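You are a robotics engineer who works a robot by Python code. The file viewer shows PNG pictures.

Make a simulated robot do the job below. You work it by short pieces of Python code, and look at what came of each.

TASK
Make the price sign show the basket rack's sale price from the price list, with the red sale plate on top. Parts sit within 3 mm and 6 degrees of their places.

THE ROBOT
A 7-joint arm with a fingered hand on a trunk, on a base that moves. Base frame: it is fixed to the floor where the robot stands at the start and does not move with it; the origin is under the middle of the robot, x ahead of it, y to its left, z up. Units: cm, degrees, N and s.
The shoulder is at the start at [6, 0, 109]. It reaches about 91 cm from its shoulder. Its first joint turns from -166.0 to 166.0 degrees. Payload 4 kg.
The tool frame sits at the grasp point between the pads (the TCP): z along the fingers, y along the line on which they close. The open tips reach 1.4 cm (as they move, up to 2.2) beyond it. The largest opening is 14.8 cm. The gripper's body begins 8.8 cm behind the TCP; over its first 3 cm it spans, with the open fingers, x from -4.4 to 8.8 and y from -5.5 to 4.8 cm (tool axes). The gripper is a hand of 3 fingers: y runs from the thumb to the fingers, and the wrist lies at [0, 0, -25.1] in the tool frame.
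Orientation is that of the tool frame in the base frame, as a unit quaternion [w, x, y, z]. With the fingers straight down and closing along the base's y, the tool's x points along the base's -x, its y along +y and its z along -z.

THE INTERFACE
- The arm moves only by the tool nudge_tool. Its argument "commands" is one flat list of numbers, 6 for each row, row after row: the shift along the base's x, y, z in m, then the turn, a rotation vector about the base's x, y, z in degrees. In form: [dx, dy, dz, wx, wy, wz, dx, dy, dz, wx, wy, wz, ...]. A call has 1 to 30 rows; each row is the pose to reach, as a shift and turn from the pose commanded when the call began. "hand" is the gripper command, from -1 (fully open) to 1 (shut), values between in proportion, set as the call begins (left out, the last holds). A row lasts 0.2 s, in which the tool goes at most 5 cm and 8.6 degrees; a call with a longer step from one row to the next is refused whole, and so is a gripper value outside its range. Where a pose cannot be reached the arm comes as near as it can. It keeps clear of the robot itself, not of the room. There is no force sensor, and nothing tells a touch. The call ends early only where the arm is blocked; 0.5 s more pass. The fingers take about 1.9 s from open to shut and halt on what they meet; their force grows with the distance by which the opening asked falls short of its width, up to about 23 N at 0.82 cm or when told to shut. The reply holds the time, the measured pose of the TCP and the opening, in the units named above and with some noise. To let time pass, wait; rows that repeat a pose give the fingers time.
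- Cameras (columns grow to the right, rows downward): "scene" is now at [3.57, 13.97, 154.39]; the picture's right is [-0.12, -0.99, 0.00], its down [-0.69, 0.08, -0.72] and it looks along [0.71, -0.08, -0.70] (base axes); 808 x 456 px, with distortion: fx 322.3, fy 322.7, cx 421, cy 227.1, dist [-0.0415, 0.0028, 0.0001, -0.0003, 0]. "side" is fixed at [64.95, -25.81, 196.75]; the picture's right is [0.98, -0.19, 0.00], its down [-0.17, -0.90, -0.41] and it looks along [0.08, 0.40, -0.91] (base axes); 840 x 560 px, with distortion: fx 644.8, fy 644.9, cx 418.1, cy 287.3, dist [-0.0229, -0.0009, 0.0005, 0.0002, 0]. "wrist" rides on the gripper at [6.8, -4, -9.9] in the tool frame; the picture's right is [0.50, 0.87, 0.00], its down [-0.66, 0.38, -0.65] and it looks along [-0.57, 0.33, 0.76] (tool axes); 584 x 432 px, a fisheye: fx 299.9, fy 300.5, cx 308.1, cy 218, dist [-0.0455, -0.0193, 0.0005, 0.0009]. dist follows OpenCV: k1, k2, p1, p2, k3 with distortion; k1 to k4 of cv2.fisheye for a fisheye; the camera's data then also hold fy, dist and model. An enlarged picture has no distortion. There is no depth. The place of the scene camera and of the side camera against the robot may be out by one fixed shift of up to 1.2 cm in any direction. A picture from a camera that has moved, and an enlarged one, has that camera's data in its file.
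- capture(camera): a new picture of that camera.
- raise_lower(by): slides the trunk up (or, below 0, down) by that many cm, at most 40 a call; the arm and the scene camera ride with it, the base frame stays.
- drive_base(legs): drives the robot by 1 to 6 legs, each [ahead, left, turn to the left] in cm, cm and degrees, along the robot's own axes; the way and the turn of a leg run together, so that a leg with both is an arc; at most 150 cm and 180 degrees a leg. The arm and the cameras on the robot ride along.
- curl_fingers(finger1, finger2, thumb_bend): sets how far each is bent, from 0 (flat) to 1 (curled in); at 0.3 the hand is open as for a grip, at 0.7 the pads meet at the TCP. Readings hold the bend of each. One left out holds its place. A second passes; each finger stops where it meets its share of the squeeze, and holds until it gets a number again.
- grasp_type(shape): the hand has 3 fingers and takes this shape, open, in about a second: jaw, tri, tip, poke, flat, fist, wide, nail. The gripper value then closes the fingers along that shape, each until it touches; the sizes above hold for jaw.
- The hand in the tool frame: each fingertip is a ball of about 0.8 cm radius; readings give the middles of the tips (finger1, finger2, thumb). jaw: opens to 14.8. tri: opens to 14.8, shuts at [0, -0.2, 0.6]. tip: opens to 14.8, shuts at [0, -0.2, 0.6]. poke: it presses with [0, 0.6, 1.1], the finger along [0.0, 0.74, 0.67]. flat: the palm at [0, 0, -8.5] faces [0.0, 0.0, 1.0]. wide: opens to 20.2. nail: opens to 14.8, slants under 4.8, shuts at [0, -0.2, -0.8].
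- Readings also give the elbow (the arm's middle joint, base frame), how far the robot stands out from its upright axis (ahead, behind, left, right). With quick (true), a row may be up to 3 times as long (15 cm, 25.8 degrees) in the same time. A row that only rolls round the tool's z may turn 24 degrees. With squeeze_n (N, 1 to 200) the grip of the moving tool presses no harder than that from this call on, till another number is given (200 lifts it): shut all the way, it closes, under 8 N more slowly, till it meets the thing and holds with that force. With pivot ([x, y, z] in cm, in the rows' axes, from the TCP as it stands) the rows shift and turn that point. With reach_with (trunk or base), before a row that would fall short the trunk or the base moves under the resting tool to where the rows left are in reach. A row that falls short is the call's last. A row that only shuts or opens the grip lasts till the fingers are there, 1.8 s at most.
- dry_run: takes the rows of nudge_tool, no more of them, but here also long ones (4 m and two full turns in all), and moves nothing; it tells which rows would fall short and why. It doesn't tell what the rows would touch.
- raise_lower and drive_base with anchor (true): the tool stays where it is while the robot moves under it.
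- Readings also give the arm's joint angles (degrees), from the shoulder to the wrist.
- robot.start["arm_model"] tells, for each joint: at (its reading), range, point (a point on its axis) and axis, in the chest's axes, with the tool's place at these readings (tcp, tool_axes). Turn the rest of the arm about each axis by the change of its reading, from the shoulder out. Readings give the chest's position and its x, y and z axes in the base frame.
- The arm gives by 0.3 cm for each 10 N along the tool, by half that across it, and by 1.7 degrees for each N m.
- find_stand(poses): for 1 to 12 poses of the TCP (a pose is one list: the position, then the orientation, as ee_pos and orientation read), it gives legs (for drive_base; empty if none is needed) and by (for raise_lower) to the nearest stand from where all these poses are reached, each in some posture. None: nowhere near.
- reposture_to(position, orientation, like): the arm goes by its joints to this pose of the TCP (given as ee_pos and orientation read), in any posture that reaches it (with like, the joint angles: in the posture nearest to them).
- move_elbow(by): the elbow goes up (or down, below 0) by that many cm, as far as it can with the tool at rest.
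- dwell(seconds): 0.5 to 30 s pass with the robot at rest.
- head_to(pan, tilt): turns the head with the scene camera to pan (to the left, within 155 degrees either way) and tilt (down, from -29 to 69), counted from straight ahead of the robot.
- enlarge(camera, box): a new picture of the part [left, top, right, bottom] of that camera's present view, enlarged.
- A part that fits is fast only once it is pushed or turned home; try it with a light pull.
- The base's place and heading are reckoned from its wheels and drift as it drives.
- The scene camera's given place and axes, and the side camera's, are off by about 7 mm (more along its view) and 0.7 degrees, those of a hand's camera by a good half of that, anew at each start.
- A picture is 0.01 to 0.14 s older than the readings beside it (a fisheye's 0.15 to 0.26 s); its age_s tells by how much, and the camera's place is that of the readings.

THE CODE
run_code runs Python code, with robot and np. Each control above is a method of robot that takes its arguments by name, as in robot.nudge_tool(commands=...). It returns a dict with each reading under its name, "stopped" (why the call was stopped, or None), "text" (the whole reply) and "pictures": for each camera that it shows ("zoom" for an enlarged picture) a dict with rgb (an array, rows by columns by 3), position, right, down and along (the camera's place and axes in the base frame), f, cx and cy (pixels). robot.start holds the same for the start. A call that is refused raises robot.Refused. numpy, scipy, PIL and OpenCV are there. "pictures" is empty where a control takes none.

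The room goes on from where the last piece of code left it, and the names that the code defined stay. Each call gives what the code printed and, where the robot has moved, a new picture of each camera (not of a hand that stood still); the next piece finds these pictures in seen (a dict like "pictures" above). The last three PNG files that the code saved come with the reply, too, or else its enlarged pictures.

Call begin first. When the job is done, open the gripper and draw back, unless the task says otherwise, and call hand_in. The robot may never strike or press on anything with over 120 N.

Request:
begin()

```text
The code runs in /workdir/runs/start0.
clock: 0.0
ee_pos: [39.73, 10.53, 121.97]
orientation: [0.0, 0.0, 1.0, 0.0]
opening: 14.77
shape: jaw
bend: [0.3, 0.3, 0.3]
fingertips: [[7.15, 4.09, 0.59], [-7.06, 4.11, 0.61], [0.08, -8.22, 0.56]]
joint angles: [-19.0, -0.9, -1.7, 89.8, 0.0, 91.1, -72.7]
elbow: [8.94, 1.05, 142.6]
trunk travel left (down, up): [-52.5, 6.5]
robot x, y, heading: [-0.41, 0.27, 0.1]
stands out: [48.0, 28.5, 32.7, 26.1]
chest position: [-0.03, 0.0, 108.99]
chest axes: [[1.0, 0.0, 0.0], [0.0, 1.0, -0.0001], [0.0, 0.0001, 1.0]]
head pan, tilt: [-6.8, 44.3]
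at 0 s; pictures: scene, wrist, side
```

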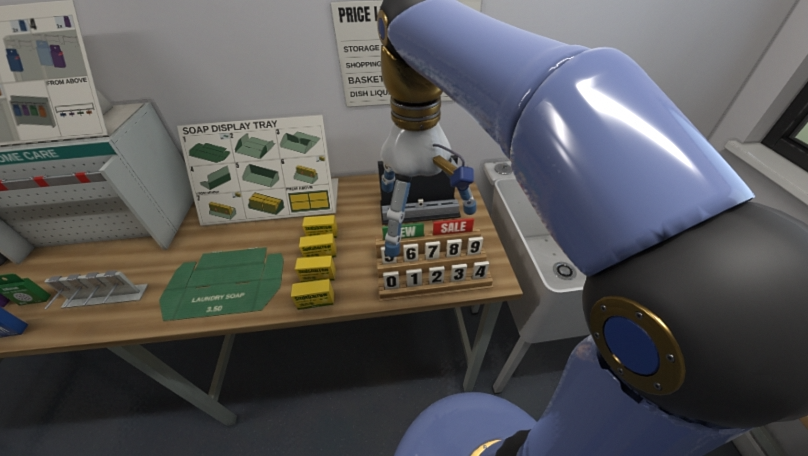

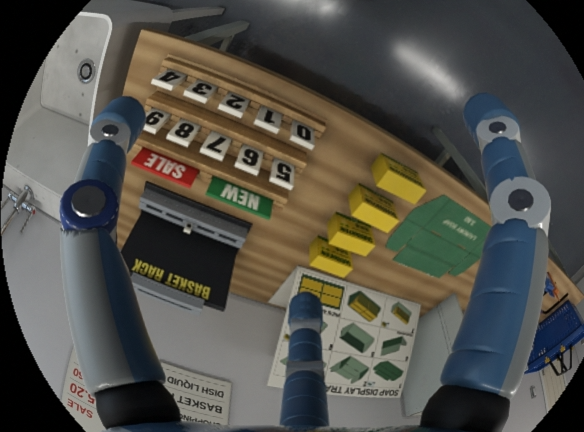

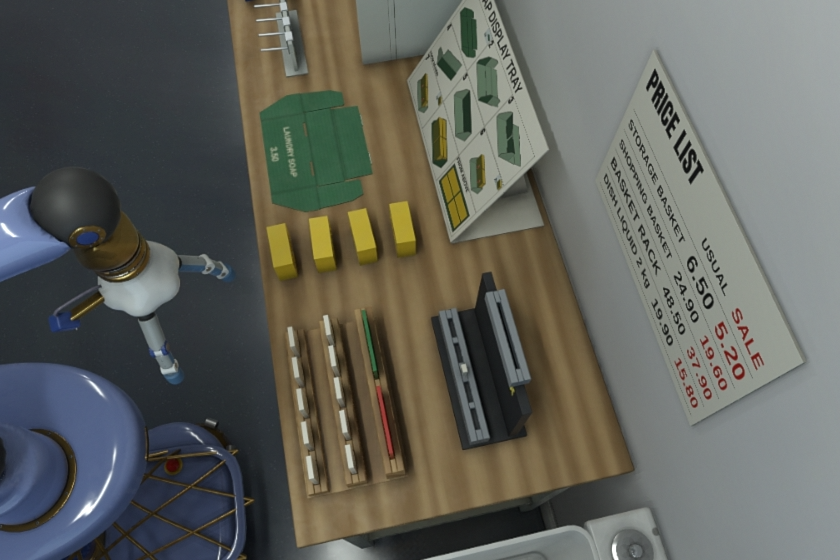

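```python
from PIL import Image
import json
print(robot.start.keys())
print(robot.start['arm_model'])
for k,v in robot.start['pictures'].items():
    print(k,{a:b for a,b in v.items() if a!='rgb'})
r=robot.enlarge(camera='side',box=[580,150,820,440]); Image.fromarray(r['pictures']['zoom']['rgb']).save('a.png')
print({a:b for a,b in r['pictures']['zoom'].items() if a!='rgb'})
r=robot.enlarge(camera='side',box=[410,260,560,470]); Image.fromarray(r['pictures']['zoom']['rgb']).save('b.png')
r=robot.enlarge(camera='side',box=[270,295,430,510]); Image.fromarray(r['pictures']['zoom']['rgb']).save('c.png')
```

```text
dict_keys(['stopped', 'text', 'clock', 'ee_pos', 'orientation', 'opening', 'shape', 'bend', 'fingertips', 'joint angles', 'elbow', 'trunk travel left (down, up)', 'robot x, y, heading', 'stands out', 'chest position', 'chest axes', 'head pan, tilt', 'pictures', 'arm_model'])
{'at': [-18.96, -0.94, -1.67, 89.84, -0.03, 91.1, -72.7], 'range': [[-164.0, 164.0], [-84.0, 118.0], [-147.0, 147.0], [2.0, 147.0], [-164.0, 164.0], [-115.0, 115.0], [-172.0, 172.0]], 'point': [[6.0, -0.01, -16.17], [6.0, -0.01, 0.02], [5.84, -0.06, 10.12], [8.96, 0.89, 33.74], [18.77, 3.95, 37.59], [39.76, 10.48, 38.01], [39.76, 10.49, 31.01]], 'axis': [[0.0, 0.0001, -1.0], [-0.325, 0.9457, 0.0001], [-0.0156, -0.0054, 0.9999], [-0.2974, 0.9548, 0.0006], [0.9546, 0.2973, 0.0193], [-0.2974, 0.9548, 0.0], [0.0001, 0.0001, -1.0]], 'slides': [False, False, False, False, False, False, False], 'tcp': [39.77, 10.49, 12.94], 'tool_axes': [[-1.0, -0.0001, -0.0001], [-0.0001, 1.0, 0.0001], [0.0001, 0.0001, -1.0]]}
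scene {'position': array([  3.57,  13.97, 154.39]), 'right': array([-1.178e-01, -9.930e-01,  1.000e-04]), 'down': array([-0.6932,  0.0822, -0.7161]), 'along': array([ 0.7111, -0.0844, -0.698 ]), 'f': 322.3, 'cx': 421.0, 'cy': 227.1, 'fy': 322.7, 'dist': array([-0.0415,  0.0028,  0.0001, -0.0003,  0.    ]), 'model': 'radial', 'age_s': 0.106}
wrist {'position': array([ 32.98,   6.6 , 131.72]), 'right': array([-4.997e-01,  8.662e-01,  4.000e-04]), 'down': array([0.6558, 0.3779, 0.6535]), 'along': array([ 0.5659,  0.3268, -0.7569]), 'f': 299.9, 'cx': 308.1, 'cy': 218.0, 'fy': 300.5, 'dist': array([-0.0455, -0.0193,  0.0005,  0.0009]), 'model': 'fisheye', 'age_s': 0.228}
side {'position': array([ 64.95, -25.81, 196.75]), 'right': array([ 0.9817, -0.1906,  0.    ]), 'down': array([-0.1739, -0.8954, -0.4099]), 'along': array([ 0.0781,  0.4024, -0.9121]), 'f': 644.8, 'cx': 418.1, 'cy': 287.3, 'fy': 644.9, 'dist': array([-0.0229, -0.0009,  0.0005,  0.0002,  0.    ]), 'model': 'radial', 'age_s': 0.116}
{'position': array([ 64.95, -25.81, 196.75]), 'right': array([ 0.9817, -0.1906,  0.    ]), 'down': array([-0.1739, -0.8954, -0.4099]), 'along': array([ 0.0781,  0.4024, -0.9121]), 'f': 1242.0, 'cx': -3.2, 'cy': 267.3, 'age_s': 0.116}
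at 0 s; pictures: a.png, b.png, c.png
```

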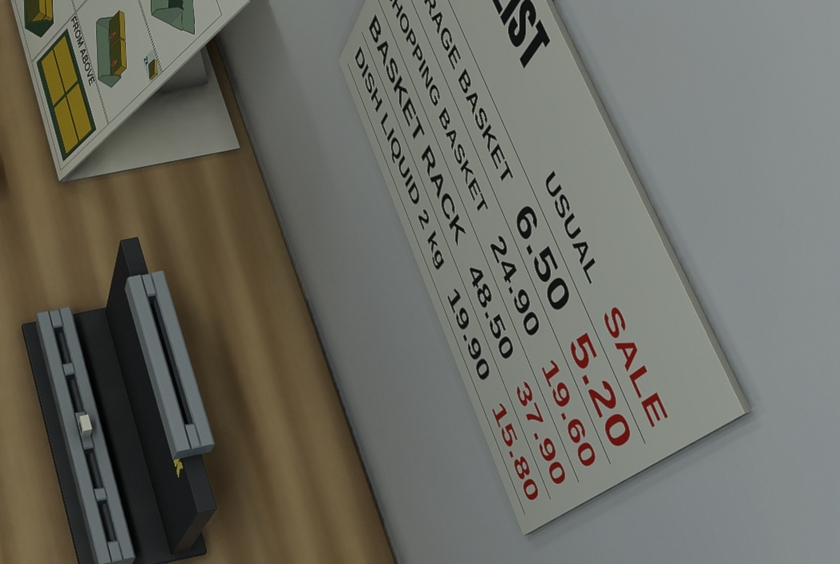

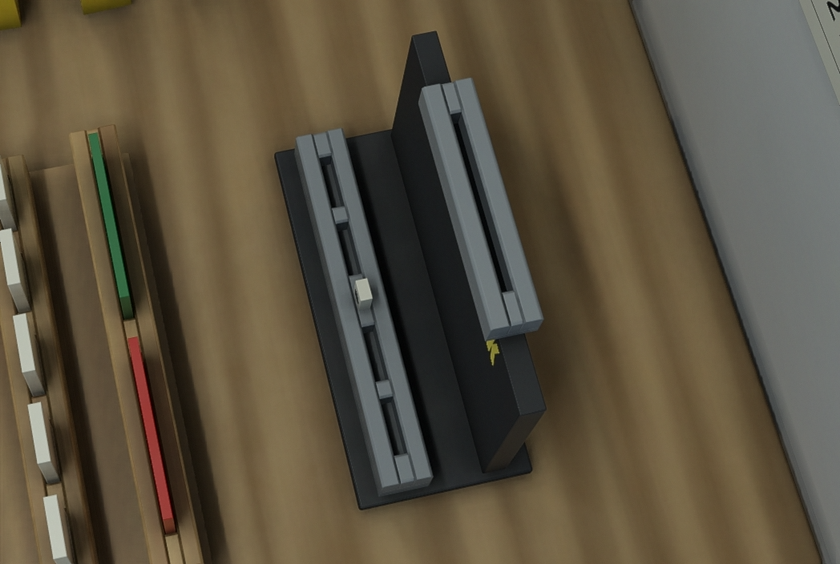

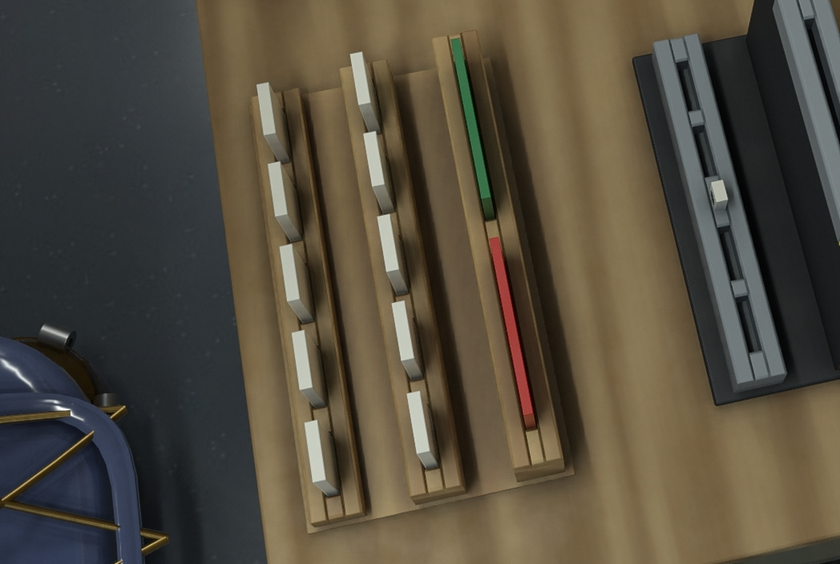

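```python
import cv2
from scipy.spatial.transform import Rotation as Rot
store={}
def zoom(cam,box,name):
    r=robot.enlarge(camera=cam,box=box); p=r['pictures']['zoom']; store[name]=p
    Image.fromarray(p['rgb']).save(name+'.png'); return p
zoom('scene',[360,170,510,305],'s0')
zoom('wrist',[110,40,340,230],'w0')
zoom('wrist',[90,170,280,330],'w1')
for k in store: print(k,store[k]['rgb'].shape,{a:b for a,b in store[k].items() if a!='rgb'})
```

```text
s0 (455, 808, 3) {'position': array([  3.57,  13.97, 154.39]), 'right': array([-1.178e-01, -9.930e-01,  1.000e-04]), 'down': array([-0.6932,  0.0822, -0.7161]), 'along': array([ 0.7111, -0.0844, -0.698 ]), 'f': 1082.5, 'cx': 356.3, 'cy': 192.4, 'age_s': 0.106}
w0 (584, 584, 3) {'position': array([ 32.98,   6.6 , 131.72]), 'right': array([-4.997e-01,  8.662e-01,  4.000e-04]), 'down': array([0.6558, 0.3779, 0.6535]), 'along': array([ 0.5659,  0.3268, -0.7569]), 'f': 512.6, 'cx': 520.0, 'cy': 512.7, 'age_s': 0.228}
w1 (584, 584, 3) {'position': array([ 32.98,   6.6 , 131.72]), 'right': array([-4.997e-01,  8.662e-01,  4.000e-04]), 'down': array([0.6558, 0.3779, 0.6535]), 'along': array([ 0.5659,  0.3268, -0.7569]), 'f': 630.5, 'cx': 643.5, 'cy': 192.6, 'age_s': 0.228}
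at 0 s; pictures: s0.png, w0.png, w1.png
```

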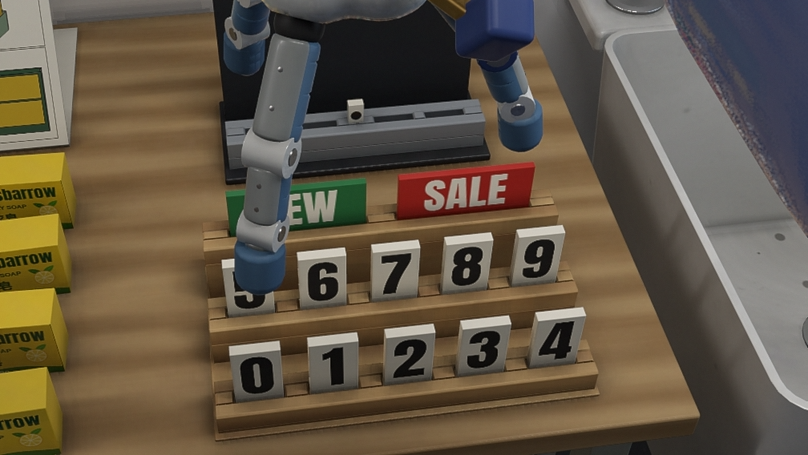

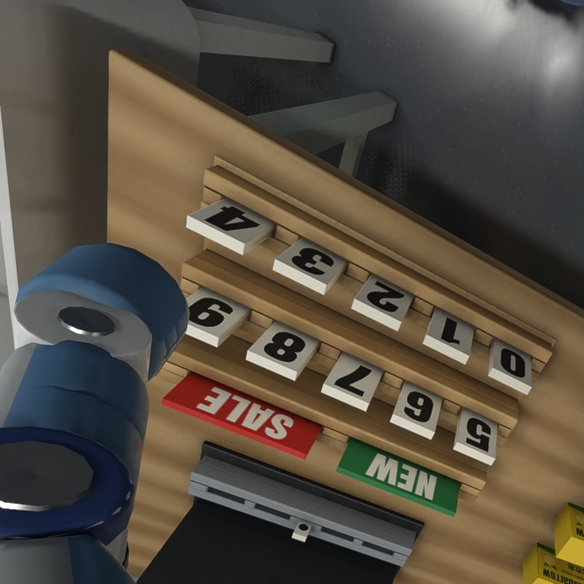

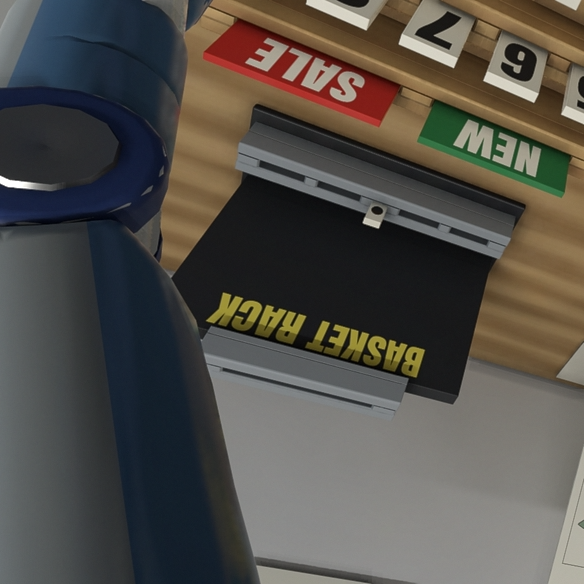

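```python
zoom('side',[410,260,560,470],'sb')
zoom('side',[270,295,430,510],'sc')
def camR(p): return np.array([p['right'],p['down'],p['along']]).T
def ray(p,uv):
    uv=np.array(uv,float)
    K=np.array([[p['f'],0,p['cx']],[0,p.get('fy',p['f']),p['cy']],[0,0,1]])
    if p.get('model')=='fisheye':
        xy=cv2.fisheye.undistortPoints(uv.reshape(1,1,2),K,np.array(p['dist'],float)).ravel()
    elif p.get('model')=='radial':
        xy=cv2.undistortPoints(uv.reshape(1,1,2),K,np.array(p['dist'],float)).ravel()
    else:
        xy=np.array([(uv[0]-p['cx'])/p['f'],(uv[1]-p['cy'])/p['f']])
    d=camR(p)@np.array([xy[0],xy[1],1.]); return np.array(p['position'],float),d/np.linalg.norm(d)
def proj(p,X):
    X=np.atleast_2d(np.array(X,float)); c=(X-p['position'])@camR(p)
    K=np.array([[p['f'],0,p['cx']],[0,p.get('fy',p['f']),p['cy']],[0,0,1]])
    if p.get('model')=='fisheye':
        return cv2.fisheye.projectPoints(c.reshape(-1,1,3),np.zeros(3),np.zeros(3),K,np.array(p['dist'],float))[0].reshape(-1,2)
    if p.get('model')=='radial':
        return cv2.projectPoints(c.reshape(-1,1,3),np.zeros(3),np.zeros(3),K,np.array(p['dist'],float))[0].reshape(-1,2)
    return np.c_[c[:,0]/c[:,2]*p['f']+p['cx'],c[:,1]/c[:,2]*p['f']+p['cy']]
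def tri(obs):
    A=np.zeros((3,3));b=np.zeros(3);rs=[]
    for p,uv in obs:
        if isinstance(p,str):p=store[p]
        o,d=ray(p,uv);M=np.eye(3)-np.outer(d,d);A+=M;b+=M@o;rs.append((o,M))
    X=np.linalg.solve(A,b)
    return X.round(2),[round(float(np.linalg.norm(M@(X-o))),2) for o,M in rs]
def onz(p,uv,z):
    if isinstance(p,str):p=store[p]
    o,d=ray(p,uv);return o+d*(z-o[2])/d[2]
np.set_printoptions(suppress=True,precision=3,linewidth=150)
print('sale TL',tri([('s0',(398,177)),('sc',(490,238)),('w0',(309,454))]))
print('sale TR',tri([('s0',(535,166)),('sc',(524,417)),('w0',(164,402))]))
print('0 TL',tri([('s0',(230,348)),('sc',(257,85)),('w0',(531,388))]))
print('4 TR',tri([('s0',(585,316)),('sc',(314,482)),('w0',(188,219))]))
print('9 TR',tri([('s0',(565,232)),('sc',(416,451))]))
print('7 TL',tri([('s0',(371,248)),('sc',(377,216)),('w0',(368,404))]))
print('dot TL',tri([('s0',(347,103)),('sb',(355,281)),('w1',(381,222))]))
print('rail L front',tri([('s0',(226,135)),('sb',(295,137)),('w1',(507,246))]))
print('rail R front',tri([('s0',(486,115)),('sb',(379,487)),('w1',(240,153))]))
print('top rail L front',tri([('sb',(421,87)),('w1',(401,402))]))
print('table corner',tri([('s0',(699,417)),(robot.start['pictures']['side'],(297,546)),('w0',(111,51))]))
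```

```text
sale TL (array([63.78,  3.29, 95.74]), [0.64, 0.33, 0.53])
sale TR (array([64.06, -7.76, 95.82]), [0.43, 0.36, 0.21])
0 TL (array([50.27, 17.05, 93.49]), [0.69, 0.44, 0.74])
4 TR (array([50.95, -8.75, 92.97]), [0.49, 0.21, 0.37])
9 TR (array([57.48, -8.5 , 95.34]), [0.27, 0.27])
7 TL (array([57.06,  6.17, 95.18]), [0.67, 0.32, 0.53])
dot TL (array([78.52,  5.58, 91.27]), [0.74, 0.43, 0.52])
rail L front (array([76.92, 16.63, 90.02]), [0.71, 0.59, 0.46])
rail R front (array([77.42, -6.98, 89.9 ]), [0.42, 0.6, 0.4])
top rail L front (array([ 83.21,  12.53, 103.82]), [0.22, 0.22])
table corner (array([ 46.46, -17.58,  85.18]), [0.55, 0.23, 0.58])
at 0 s; pictures: sb.png, sc.png
```

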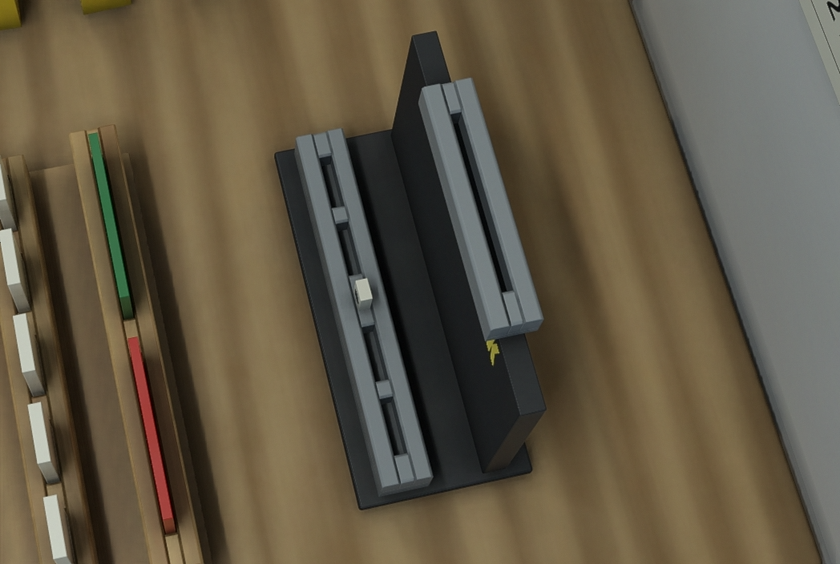

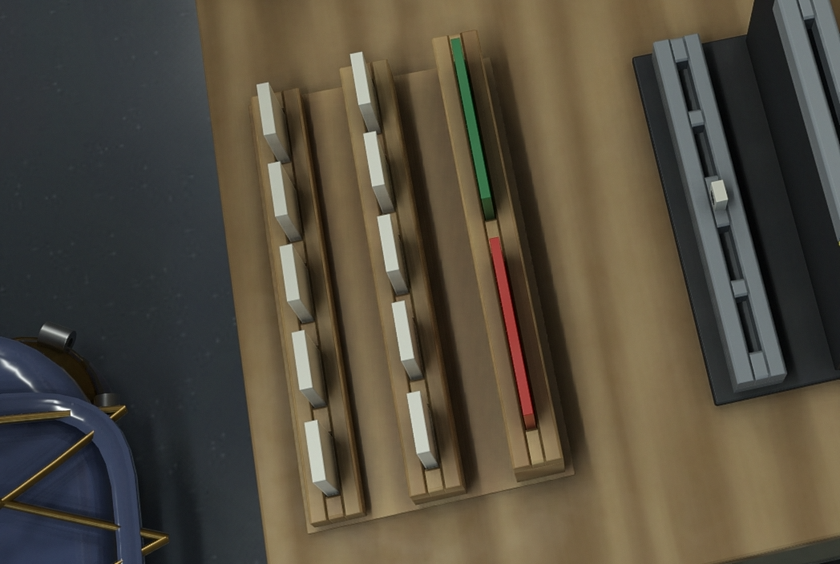

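```python
P=robot.start['pictures']
for nm,uv in [('leg R',(468,389)),('leg L',(232,420)),('sink leg',(497,390))]:
    print(nm,onz(P['scene'],uv,0))
def q_of(R):
    x,y,z,w=Rot.from_matrix(R).as_quat(); return [w,x,y,z]
def R_of(q): return Rot.from_quat([q[1],q[2],q[3],q[0]]).as_matrix()
RG=np.array([[0,1,0],[1,0,0],[0,0,-1.]]).T
print(RG,q_of(RG))
poses=[[50.5,15,93]+q_of(RG),[57,-7,95]+q_of(RG),[79,14,95]+q_of(RG),[79,-4,95]+q_of(RG),[85,5,108]+q_of(RG),[85,5,114]+q_of(RG)]
r=robot.find_stand(poses=poses);print(r['text'])
r=robot.head_to(pan=0,tilt=69);print(r['text'])
```

```text
leg R [ 53.312 -13.558   0.   ]
leg L [51.78  90.644  0.   ]
sink leg [ 51.218 -26.607   0.   ]
[[ 0.  1.  0.]
 [ 1.  0.  0.]
 [ 0.  0. -1.]] [np.float64(0.0), np.float64(0.7071067811865475), np.float64(0.7071067811865475), np.float64(0.0)]
legs: None
by: None
clock: 1.3
ee_pos: [39.73, 10.53, 121.97]
orientation: [0.0, 0.0, 1.0, 0.0]
opening: 14.77
shape: jaw
bend: [0.3, 0.3, 0.3]
fingertips: [[7.15, 4.09, 0.59], [-7.06, 4.11, 0.61], [0.08, -8.22, 0.56]]
joint angles: [-19.0, -0.9, -1.7, 89.8, 0.0, 91.1, -72.7]
elbow: [8.94, 1.05, 142.6]
trunk travel left (down, up): [-52.5, 6.5]
robot x, y, heading: [-0.41, 0.27, 0.1]
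stands out: [48.0, 28.5, 32.9, 26.1]
chest position: [-0.03, 0.0, 108.99]
chest axes: [[1.0, 0.0, 0.0], [0.0, 1.0, -0.0001], [0.0, 0.0001, 1.0]]
head pan, tilt: [-0.1, 68.8]
at 1 s; pictures: scene, wrist, side
```

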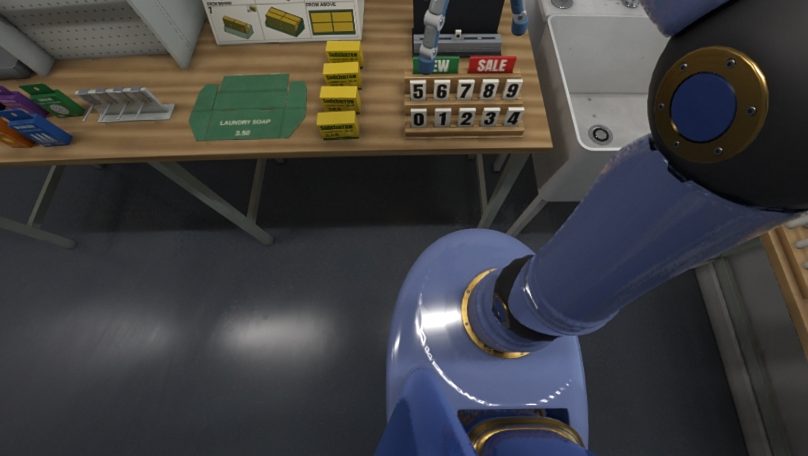

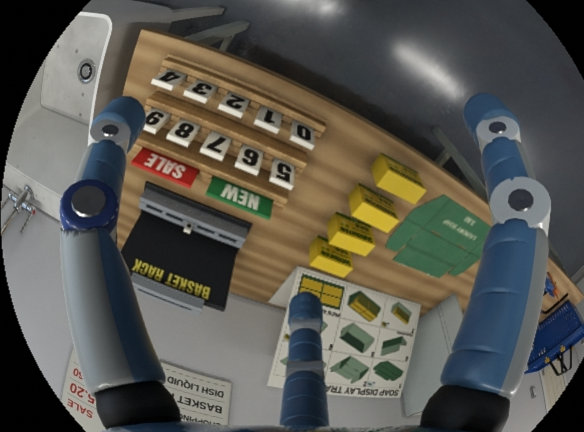

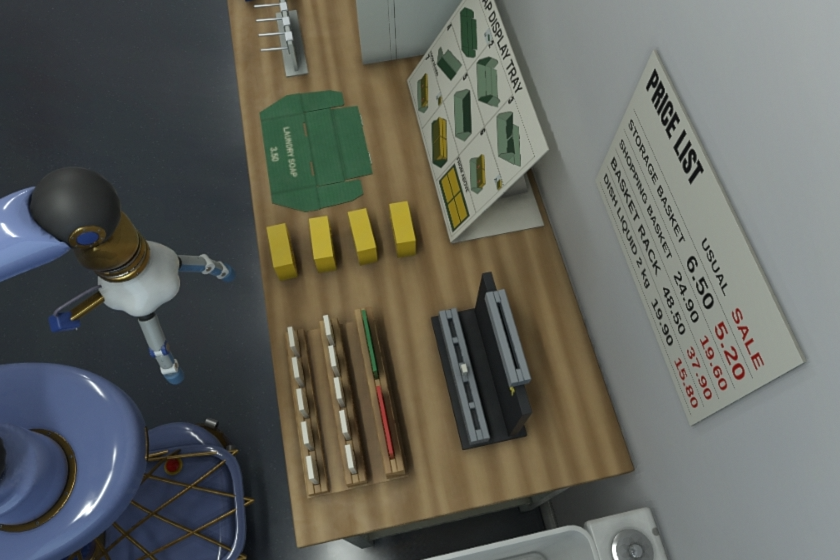

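```python
for ps in poses:
    r=robot.find_stand(poses=[[float(a) for a in ps]]);print(ps[:3],r['text'].replace('\n',' '))
r=robot.find_stand(poses=[[float(a) for a in ps] for ps in poses[:4]]);print(r['text'])
r=robot.find_stand(poses=[[float(a) for a in ps] for ps in poses[2:5]]);print(r['text'])
for z in (0,10,20,30,40): print(z,onz(P['side'],(250,500),z),onz(P['side'],(213,422),z))
for z in (80,90,95,100): print(z,onz(P['side'],(146,450),z))
zoom('side',[0,330,330,560],'t0')
zoom('scene',[440,130,580,260],'t1')
```

```text
[50.5, 15, 93] legs: [] by: 0.0
[57, -7, 95] legs: [] by: 0.0
[79, 14, 95] legs: [[22.5, 7.5, 0.0]] by: 0.0
[79, -4, 95] legs: [[22.5, 0.0, 0.0]] by: 0.0
[85, 5, 108] legs: [[22.5, 7.5, 0.0]] by: 0.0
[85, 5, 114] legs: None by: None
legs: [[22.5, 0.0, 0.0]]
by: 0.0
legs: [[22.5, 7.5, 0.0]]
by: 0.0
0 [20.555  3.465  0.   ] [11.395 28.537  0.   ]
10 [22.811  1.977 10.   ] [14.117 25.774 10.   ]
20 [25.067  0.489 20.   ] [16.839 23.012 20.   ]
30 [27.324 -0.999 30.   ] [19.561 20.25  30.   ]
40 [29.58  -2.487 40.   ] [22.283 17.488 40.   ]
80 [20.983  3.634 80.   ]
90 [24.749  1.112 90.   ]
95 [26.632 -0.149 95.   ]
100 [ 28.515  -1.41  100.   ]
at 1 s; pictures: scene, wrist, side, t0.png, t1.png
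```

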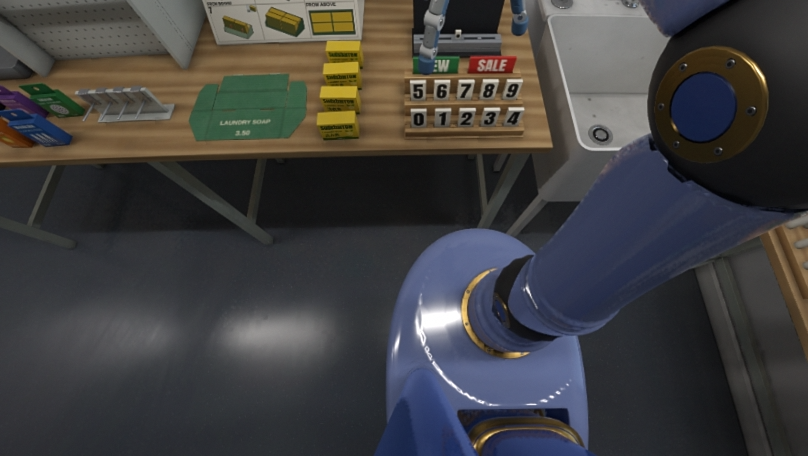

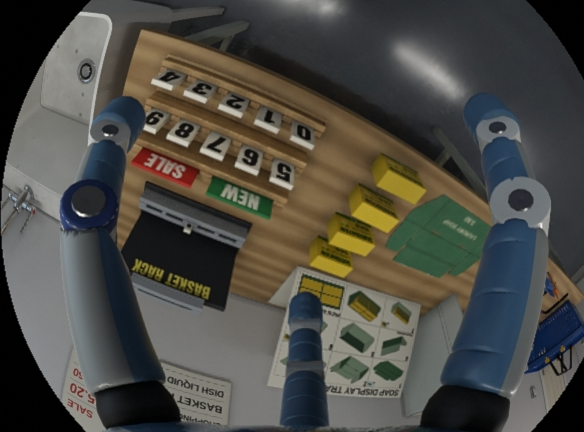

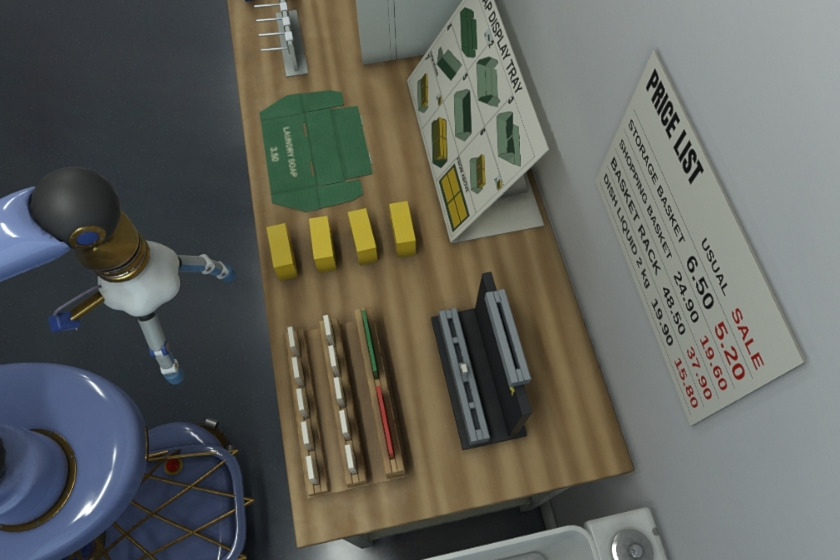

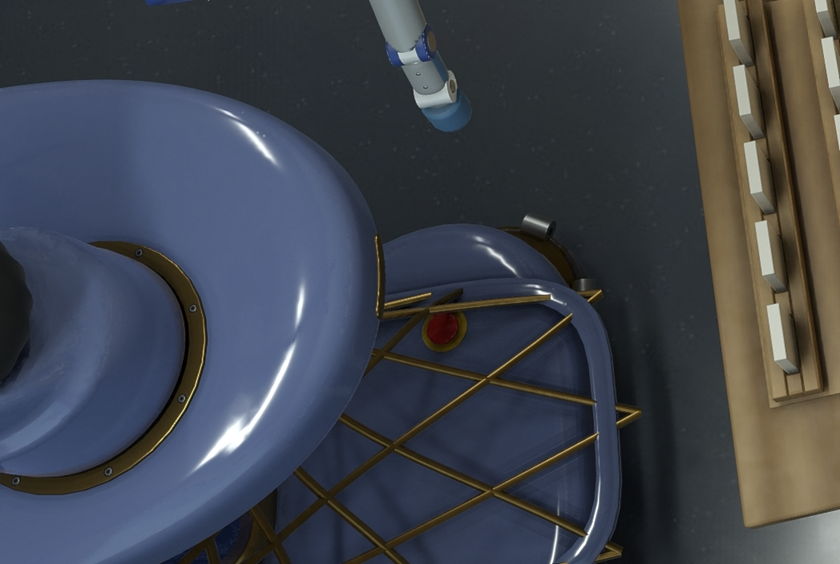

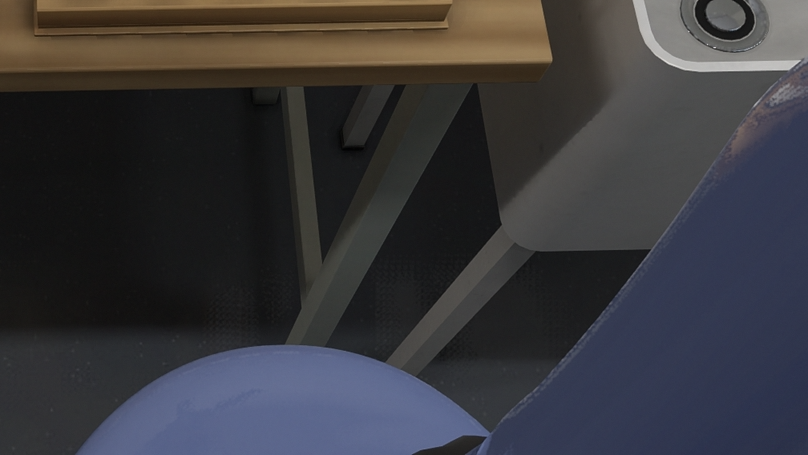

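```python
print({a:b for a,b in seen['scene'].items() if a!='rgb'})
print(tri([(seen['scene'],(480,228)),(P['side'],(146,455))]))
for z in (75,80,85,90,95): print(z,onz(seen['scene'],(480,228),z),onz(P['side'],(146,455),z))
for uv in [(552,146),(300,152),(100,160)]: print(onz(seen['scene'],uv,85.2))
AM=robot.start['arm_model']
def fk(q,chest=np.array([0,0,109.])):
    T=np.eye(4);pts=[]
    for i in range(7):
        a=np.array(AM['axis'][i]);a=a/np.linalg.norm(a);p=np.array(AM['point'][i])
        pts.append((T@np.r_[p,1])[:3]+chest)
        R=Rot.from_rotvec(a*np.radians(q[i]-AM['at'][i])).as_matrix()
        M=np.eye(4);M[:3,:3]=R;M[:3,3]=p-R@p;T=T@M
    return (T@np.r_[AM['tcp'],1])[:3]+chest,T[:3,:3]@np.array(AM['tool_axes']).T,pts
from scipy.optimize import least_squares
lo=np.array(AM['range'])[:,0];hi=np.array(AM['range'])[:,1]
def ik(pos,R,chest,q0=None):
    q0=np.array([0,20,0,80,0,80,0.]) if q0 is None else np.array(q0,float)
    def f(q):
        p,Rr,_=fk(q,chest);return np.r_[p-pos,Rot.from_matrix(Rr@R.T).as_rotvec()*30,1e-3*(q[2]),1e-3*q[4]]
    s=least_squares(f,q0,bounds=(lo,hi));return s.x.round(1),round(np.linalg.norm(s.fun[:6]),2)
for d in (17,19,21):
  for h in (109,115.5):
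    print('d',d,'h',h)
    for ps in [[50.5,15,93],[50.7,-1.5,93],[57,-7,95],[79,14,95],[79,-4,99],[85,5,110]]:
        print('  ',ps,*ik(np.array(ps),RG,np.array([d,3,h])))
```

```text
{'position': array([  0.32,  15.1 , 150.93]), 'right': array([-0.001, -1.   ,  0.   ]), 'down': array([-0.932,  0.001, -0.362]), 'along': array([ 0.362, -0.001, -0.932]), 'f': 322.3, 'cx': 421.0, 'cy': 227.1, 'fy': 322.7, 'dist': array([-0.042,  0.003,  0.   , -0.   ,  0.   ]), 'model': 'radial', 'age_s': 0.123}
(array([24.26,  1.76, 87.47]), [0.97, 0.97])
75 [29.556  0.14  75.   ] [19.077  3.963 75.   ]
80 [27.631  1.125 80.   ] [20.961  2.74  80.   ]
85 [25.706  2.11  85.   ] [22.845  1.517 85.   ]
90 [23.781  3.095 90.   ] [24.729  0.295 90.   ]
95 [21.855  4.08  95.   ] [26.613 -0.928 95.   ]
[ 47.121 -17.081  85.2  ]
[45.415 44.397 85.2  ]
[43.902 95.138 85.2  ]
d 17 h 109
   [50.5, 15, 93] [-23.6   7.3  -0.  136.3  -0.   36.4  23.6] 0.0
   [50.7, -1.5, 93] [  9.2   4.6  -0.  139.9  -0.   35.5  -9.2] 0.0
   [57, -7, 95] [ 16.4  12.2  -0.  124.7  -0.   43.2 -16.4] 0.0
   [79, 14, 95] [-11.1  44.6  -0.   70.4  -0.   65.   11.1] 0.0
   [79, -4, 99] [ 7.1 41.1 -0.  69.5 -0.  69.5 -7.1] 0.0
   [85, 5, 110] [ -1.6  60.9   1.9  12.6  -1.8 105.7   2.1] 0.7
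d 17 h 115.5
   [50.5, 15, 93] [-23.6  18.2  -0.  138.7  -0.   23.1  23.6] 0.0
   [50.7, -1.5, 93] [  9.2  16.1  -0.  142.5  -0.   21.4  -9.2] 0.0
   [57, -7, 95] [ 16.4  20.8  -0.  127.6  -0.   31.6 -16.4] 0.0
   [79, 14, 95] [-11.1  49.5  -0.   73.5  -0.   57.   11.1] 0.0
   [79, -4, 99] [ 7.1 45.1 -0.  74.1 -0.  60.8 -7.1] 0.0
   [85, 5, 110] [-1.9 54.9 -0.  35.9 -0.  89.2  1.9] 0.0
d 19 h 109
   [50.5, 15, 93] [-25.2   4.8  -0.  139.7  -0.   35.5  25.2] 0.0
   [50.7, -1.5, 93] [  9.9   1.7  -0.  143.5  -0.   34.8  -9.9] 0.0
   [57, -7, 95] [ 17.3   9.5  -0.  128.4  -0.   42.1 -17.3] 0.0
   [79, 14, 95] [-11.5  41.   -0.   77.   -0.   62.   11.5] 0.0
   [79, -4, 99] [ 7.4 37.4 -0.  76.1 -0.  66.6 -7.4] 0.0
   [85, 5, 110] [-1.9 50.8 -0.  32.1 -0.  97.1  1.9] 0.0
d 19 h 115.5
   [50.5, 15, 93] [-25.2  16.3  -0.  142.2  -0.   21.5  25.2] 0.0
   [50.7, -1.5, 93] [  9.9  14.1  -0.  146.2  -0.   19.7  -9.9] 0.0
   [57, -7, 95] [ 17.3  18.6  -0.  131.4  -0.   30.  -17.3] 0.0
   [79, 14, 95] [-11.5  46.2  -0.   79.9  -0.   53.9  11.5] 0.0
   [79, -4, 99] [ 7.4 41.8 -0.  80.4 -0.  57.8 -7.4] 0.0
   [85, 5, 110] [-1.9 48.1 -0.  48.7 -0.  83.2  1.9] 0.0
d 21 h 109
   [50.5, 15, 93] [-27.1   2.2  -0.  143.   -0.   34.9  27.1] 0.0
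   [50.7, -1.5, 93] [  9.9  -1.2  -0.8 147.   -0.   34.2 -10.7] 0.01
   [57, -7, 95] [ 18.4   6.8  -0.  132.1  -0.   41.1 -18.4] 0.0
   [79, 14, 95] [-12.   37.7  -0.   82.9  -0.   59.3  12. ] 0.0
   [79, -4, 99] [ 7.7 33.9 -0.  82.1 -0.  64.1 -7.6] 0.0
   [85, 5, 110] [-2.  43.3 -0.  46.  -0.  90.7  2. ] 0.0
d 21 h 115.5
   [50.5, 15, 93] [-27.1  14.4  -0.  145.6  -0.   20.   27.1] 0.0
   [50.7, -1.5, 93] [-18.7  15.6 -31.2 147.   21.3  22.4 -31.5] 1.17
   [57, -7, 95] [ 18.4  16.4  -0.  135.2  -0.   28.4 -18.4] 0.0
   [79, 14, 95] [-12.   43.2  -0.   85.7  -0.   51.1  12. ] 0.0
   [79, -4, 99] [ 7.7 38.6 -0.  86.3 -0.  55.1 -7.6] 0.0
   [85, 5, 110] [-2.  42.9 -0.  58.1 -0.  79.   2. ] 0.0
at 1 s; pictures: none, as the robot has not moved
```

```python
def show(r):
    print({k:r[k] for k in ['stopped','clock','ee_pos','orientation','opening','bend','fingertips','joint angles','robot x, y, heading','chest position'] if k in r})
r=robot.raise_lower(by=4);show(r)
r=robot.drive_base(legs=[[18,3,0]]);show(r)
r=robot.head_to(pan=-8,tilt=52);show(r)
last=r
```

```text
{'stopped': None, 'clock': 2.4, 'ee_pos': [39.78, 10.6, 125.87], 'orientation': [0.0, 0.0, 1.0, 0.0], 'opening': 14.77, 'bend': [0.3, 0.3, 0.3], 'fingertips': [[7.15, 4.09, 0.59], [-7.06, 4.11, 0.61], [0.08, -8.22, 0.56]], 'joint angles': [-19.1, -0.9, -1.8, 89.4, 0.0, 91.5, -72.7], 'robot x, y, heading': [-0.41, 0.27, 0.1], 'chest position': [-0.03, -0.09, 112.68]}
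{'stopped': None, 'clock': 4.4, 'ee_pos': [58.01, 13.34, 125.88], 'orientation': [0.001, 0.002, 1.0, 0.0], 'opening': 14.77, 'bend': [0.3, 0.3, 0.3], 'fingertips': [[7.15, 4.09, 0.59], [-7.06, 4.11, 0.61], [0.08, -8.22, 0.56]], 'joint angles': [-19.1, -0.9, -1.8, 89.3, 0.0, 91.5, -72.7], 'robot x, y, heading': [18.13, 2.74, -0.1], 'chest position': [18.38, 2.88, 112.75]}
{'stopped': None, 'clock': 5.6, 'ee_pos': [58.02, 13.34, 125.86], 'orientation': [0.001, 0.002, 1.0, 0.0], 'opening': 14.77, 'bend': [0.3, 0.3, 0.3], 'fingertips': [[7.15, 4.09, 0.59], [-7.06, 4.11, 0.61], [0.08, -8.22, 0.56]], 'joint angles': [-19.1, -0.9, -1.8, 89.3, 0.0, 91.5, -72.7], 'robot x, y, heading': [18.1, 2.74, -0.1], 'chest position': [18.39, 2.89, 112.75]}
at 6 s; pictures: scene, wrist, side
```

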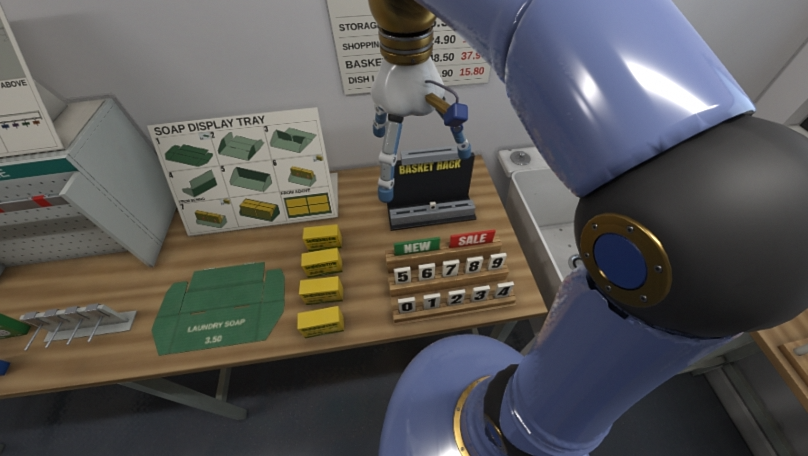

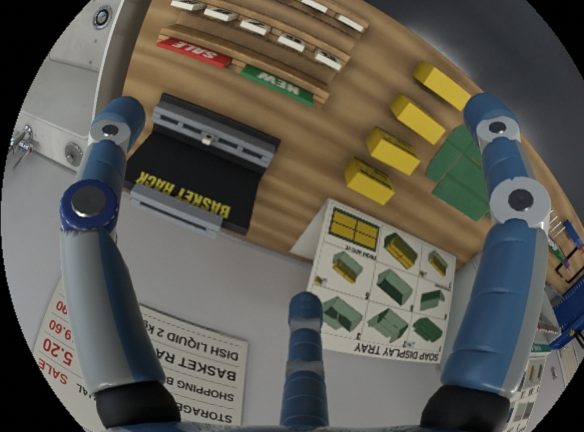

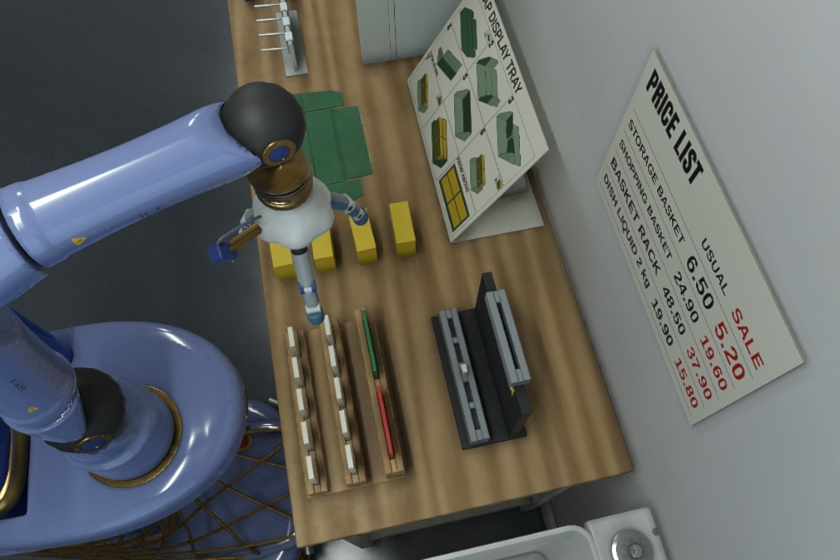

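```python
class S: pass
S.pos=np.array(last['ee_pos']);S.R=R_of(last['orientation']);S.last=last;S.hand=-1
def move(pos=None,R=None,hand=None,step=3.0,astep=6,hold=0,**kw):
    pos=S.pos.copy() if pos is None else np.array(pos,float);R=S.R if R is None else R
    d=pos-S.pos;w=np.degrees(Rot.from_matrix(R@S.R.T).as_rotvec())
    n=int(max(1,np.ceil(np.linalg.norm(d)/step),np.ceil(np.linalg.norm(w)/astep)))
    assert n+hold<=30,n
    rows=[]
    for i in list(range(1,n+1))+[n]*hold: rows+=list(d*i/n/100)+list(w*i/n)
    a=dict(commands=[float(x) for x in rows],**kw)
    if hand is not None:a['hand']=float(hand);S.hand=hand
    r=robot.nudge_tool(**a);S.last=r
    if r['stopped']: print('STOPPED',r['stopped']);print(r['text']);S.pos=np.array(r['ee_pos']);S.R=R_of(r['orientation'])
    else: S.pos=pos;S.R=R
    return r
def st(r=None):
    r=r or S.last
    print('pos',r['ee_pos'],'err',(np.array(r['ee_pos'])-S.pos).round(2),'rot err',np.degrees(Rot.from_matrix(R_of(r['orientation'])@S.R.T).as_rotvec()).round(2),'open',r['opening'],'tips',r['fingertips'],'q',r['joint angles'],'chest',r['chest position'])
r=move([60,5,114],RG);st()
print(r['text']); print(r['pictures'].keys())
for h in (0,0.4,0.6,0.8):
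    r=move(hand=h,hold=3);st();print(r['bend'])
```

```text
pos [60.13, 4.97, 114.22] err [ 0.13 -0.03  0.22] rot err [0.4  0.08 0.08] open 14.77 tips [[7.15, 4.09, 0.59], [-7.06, 4.11, 0.61], [0.08, -8.22, 0.56]] q [-10.8, 0.9, -7.6, 108.2, 0.6, 71.1, 2.7] chest [18.4, 2.89, 112.75]
clock: 9.0
ee_pos: [60.13, 4.97, 114.22]
orientation: [-0.003, 0.707, 0.708, 0.002]
opening: 14.77
shape: jaw
bend: [0.3, 0.3, 0.3]
fingertips: [[7.15, 4.09, 0.59], [-7.06, 4.11, 0.61], [0.08, -8.22, 0.56]]
joint angles: [-10.8, 0.9, -7.6, 108.2, 0.6, 71.1, 2.7]
elbow: [28.66, 3.26, 146.53]
joints allow a turn about the tool's z of: [170.0, -170.0]
trunk travel left (down, up): [-56.3, 2.7]
robot x, y, heading: [18.1, 2.74, -0.1]
stands out: [47.1, 32.9, 32.6, 28.9]
chest position: [18.4, 2.89, 112.75]
chest axes: [[1.0, -0.003, -0.0001], [0.003, 1.0, -0.0001], [0.0001, 0.0001, 1.0]]
head pan, tilt: [-8.0, 51.9]
dict_keys([])
pos [60.12, 4.99, 114.2] err [ 0.12 -0.01  0.2 ] rot err [0.41 0.24 0.32] open 7.4 tips [[3.92, 2.23, 0.6], [-3.93, 2.14, 0.57], [0.02, -4.49, 0.57]] q [-10.8, 0.9, -7.6, 108.3, 0.5, 71.0, 2.6] chest [18.39, 2.88, 112.75]
[0.5, 0.5, 0.5]
pos [60.12, 4.99, 114.2] err [ 0.12 -0.01  0.2 ] rot err [0.41 0.24 0.32] open 4.37 tips [[2.68, 1.52, 0.65], [-2.6, 1.56, 0.54], [0.0, -3.0, 0.59]] q [-10.8, 0.9, -7.6, 108.3, 0.5, 71.0, 2.6] chest [18.39, 2.88, 112.75]
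[0.58, 0.58, 0.58]
pos [60.12, 4.99, 114.2] err [ 0.12 -0.01  0.2 ] rot err [0.41 0.24 0.32] open 2.85 tips [[1.92, 1.1, 0.58], [-1.96, 1.06, 0.57], [-0.02, -2.29, 0.58]] q [-10.8, 0.9, -7.6, 108.3, 0.5, 71.0, 2.6] chest [18.39, 2.88, 112.75]
[0.62, 0.62, 0.62]
pos [60.12, 4.99, 114.2] err [ 0.12 -0.01  0.2 ] rot err [0.41 0.24 0.32] open 1.34 tips [[1.3, 0.67, 0.54], [-1.33, 0.66, 0.68], [0.06, -1.43, 0.67]] q [-10.8, 0.9, -7.6, 108.3, 0.5, 71.0, 2.6] chest [18.39, 2.88, 112.75]
[0.66, 0.66, 0.67]
at 16 s; pictures: scene, wrist, side
```

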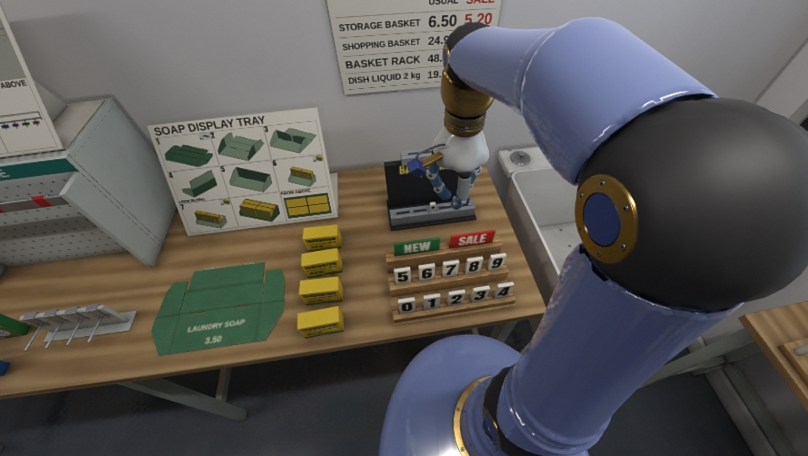

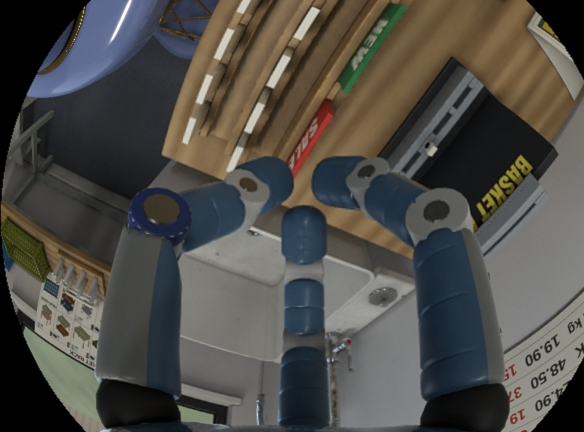

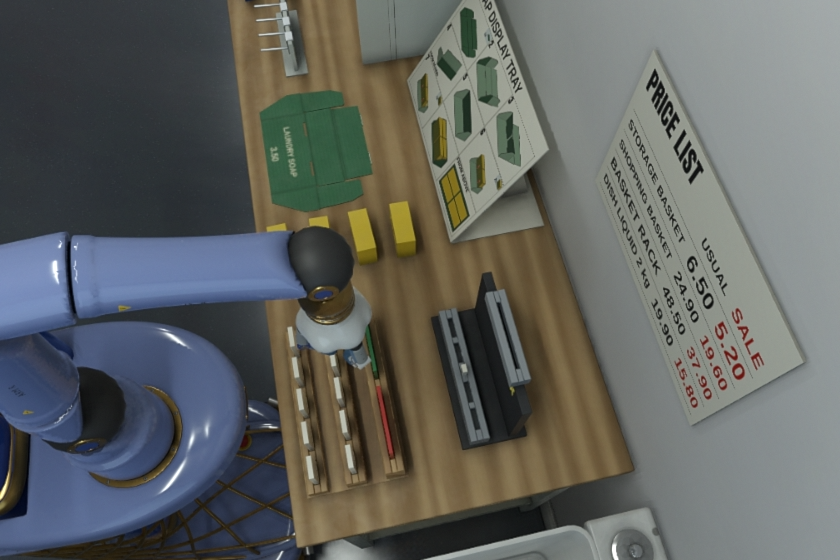

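```python
zoom('scene',[395,110,515,225],'h0')
zoom('wrist',[190,110,420,300],'h1')
for sh in ('tip','tri','nail','jaw'):
    r=robot.grasp_type(shape=sh);S.last=r;print(sh);st()
    for h in (0.6,0.8):
        r=move(hand=h,hold=5);print(h,r['opening'],r['fingertips'],r['bend'])
    if sh=='tip': zoom('wrist',[190,110,420,300],'h2')
```

```text
tip
pos [60.12, 4.99, 114.21] err [ 0.12 -0.01  0.21] rot err [0.41 0.24 0.32] open 13.88 tips [[6.95, 4.02, 0.71], [-6.94, 3.97, 0.72], [-0.08, -7.97, 0.77]] q [-10.8, 0.9, -7.6, 108.3, 0.5, 71.0, 2.6] chest [18.39, 2.88, 112.75]
0.6 2.86 [[1.89, 1.06, 0.56], [-1.9, 1.15, 0.66], [-0.02, -2.29, 0.66]] [0.62, 0.62, 0.62]
0.8 1.47 [[1.34, 0.69, 0.6], [-1.29, 0.71, 0.64], [0.0, -1.57, 0.61]] [0.66, 0.66, 0.66]
tri
pos [60.12, 4.99, 114.21] err [ 0.12 -0.01  0.21] rot err [0.41 0.24 0.32] open 13.95 tips [[6.93, 3.97, 0.75], [-6.98, 4.0, 0.67], [0.05, -8.08, 0.69]] q [-10.8, 0.9, -7.6, 108.3, 0.5, 71.0, 2.6] chest [18.39, 2.88, 112.75]
0.6 2.92 [[2.03, 1.09, 0.63], [-1.95, 1.15, 0.56], [0.04, -2.31, 0.54]] [0.62, 0.62, 0.62]
0.8 1.46 [[1.29, 0.65, 0.59], [-1.26, 0.72, 0.63], [-0.03, -1.69, 0.6]] [0.66, 0.66, 0.66]
nail
pos [60.12, 4.99, 114.2] err [ 0.12 -0.01  0.2 ] rot err [0.41 0.24 0.32] open 14.74 tips [[6.97, 4.02, 0.71], [-6.95, 3.99, 0.71], [0.03, -8.12, 0.71]] q [-10.8, 0.9, -7.6, 108.3, 0.5, 71.0, 2.6] chest [18.39, 2.88, 112.75]
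0.6 2.93 [[2.0, 1.08, -0.78], [-2.0, 1.24, -0.8], [-0.01, -2.29, -0.83]] [0.67, 0.67, 0.55]
0.8 1.4 [[1.36, 0.81, -0.87], [-1.3, 0.73, -0.87], [0.0, -1.46, -0.74]] [0.72, 0.71, 0.6]
jaw
pos [60.12, 4.99, 114.2] err [ 0.12 -0.01  0.2 ] rot err [0.41 0.24 0.32] open 14.23 tips [[6.89, 3.92, 0.69], [-6.85, 4.0, 0.76], [-0.06, -8.0, 0.67]] q [-10.8, 0.9, -7.6, 108.3, 0.5, 71.0, 2.6] chest [18.39, 2.88, 112.75]
0.6 2.93 [[2.04, 1.12, 0.59], [-1.9, 1.08, 0.61], [0.01, -2.31, 0.51]] [0.62, 0.62, 0.62]
0.8 1.37 [[1.26, 0.7, 0.61], [-1.37, 0.79, 0.52], [-0.01, -1.58, 0.61]] [0.66, 0.66, 0.66]
at 41 s; pictures: scene, wrist, side, h0.png, h1.png, h2.png
```

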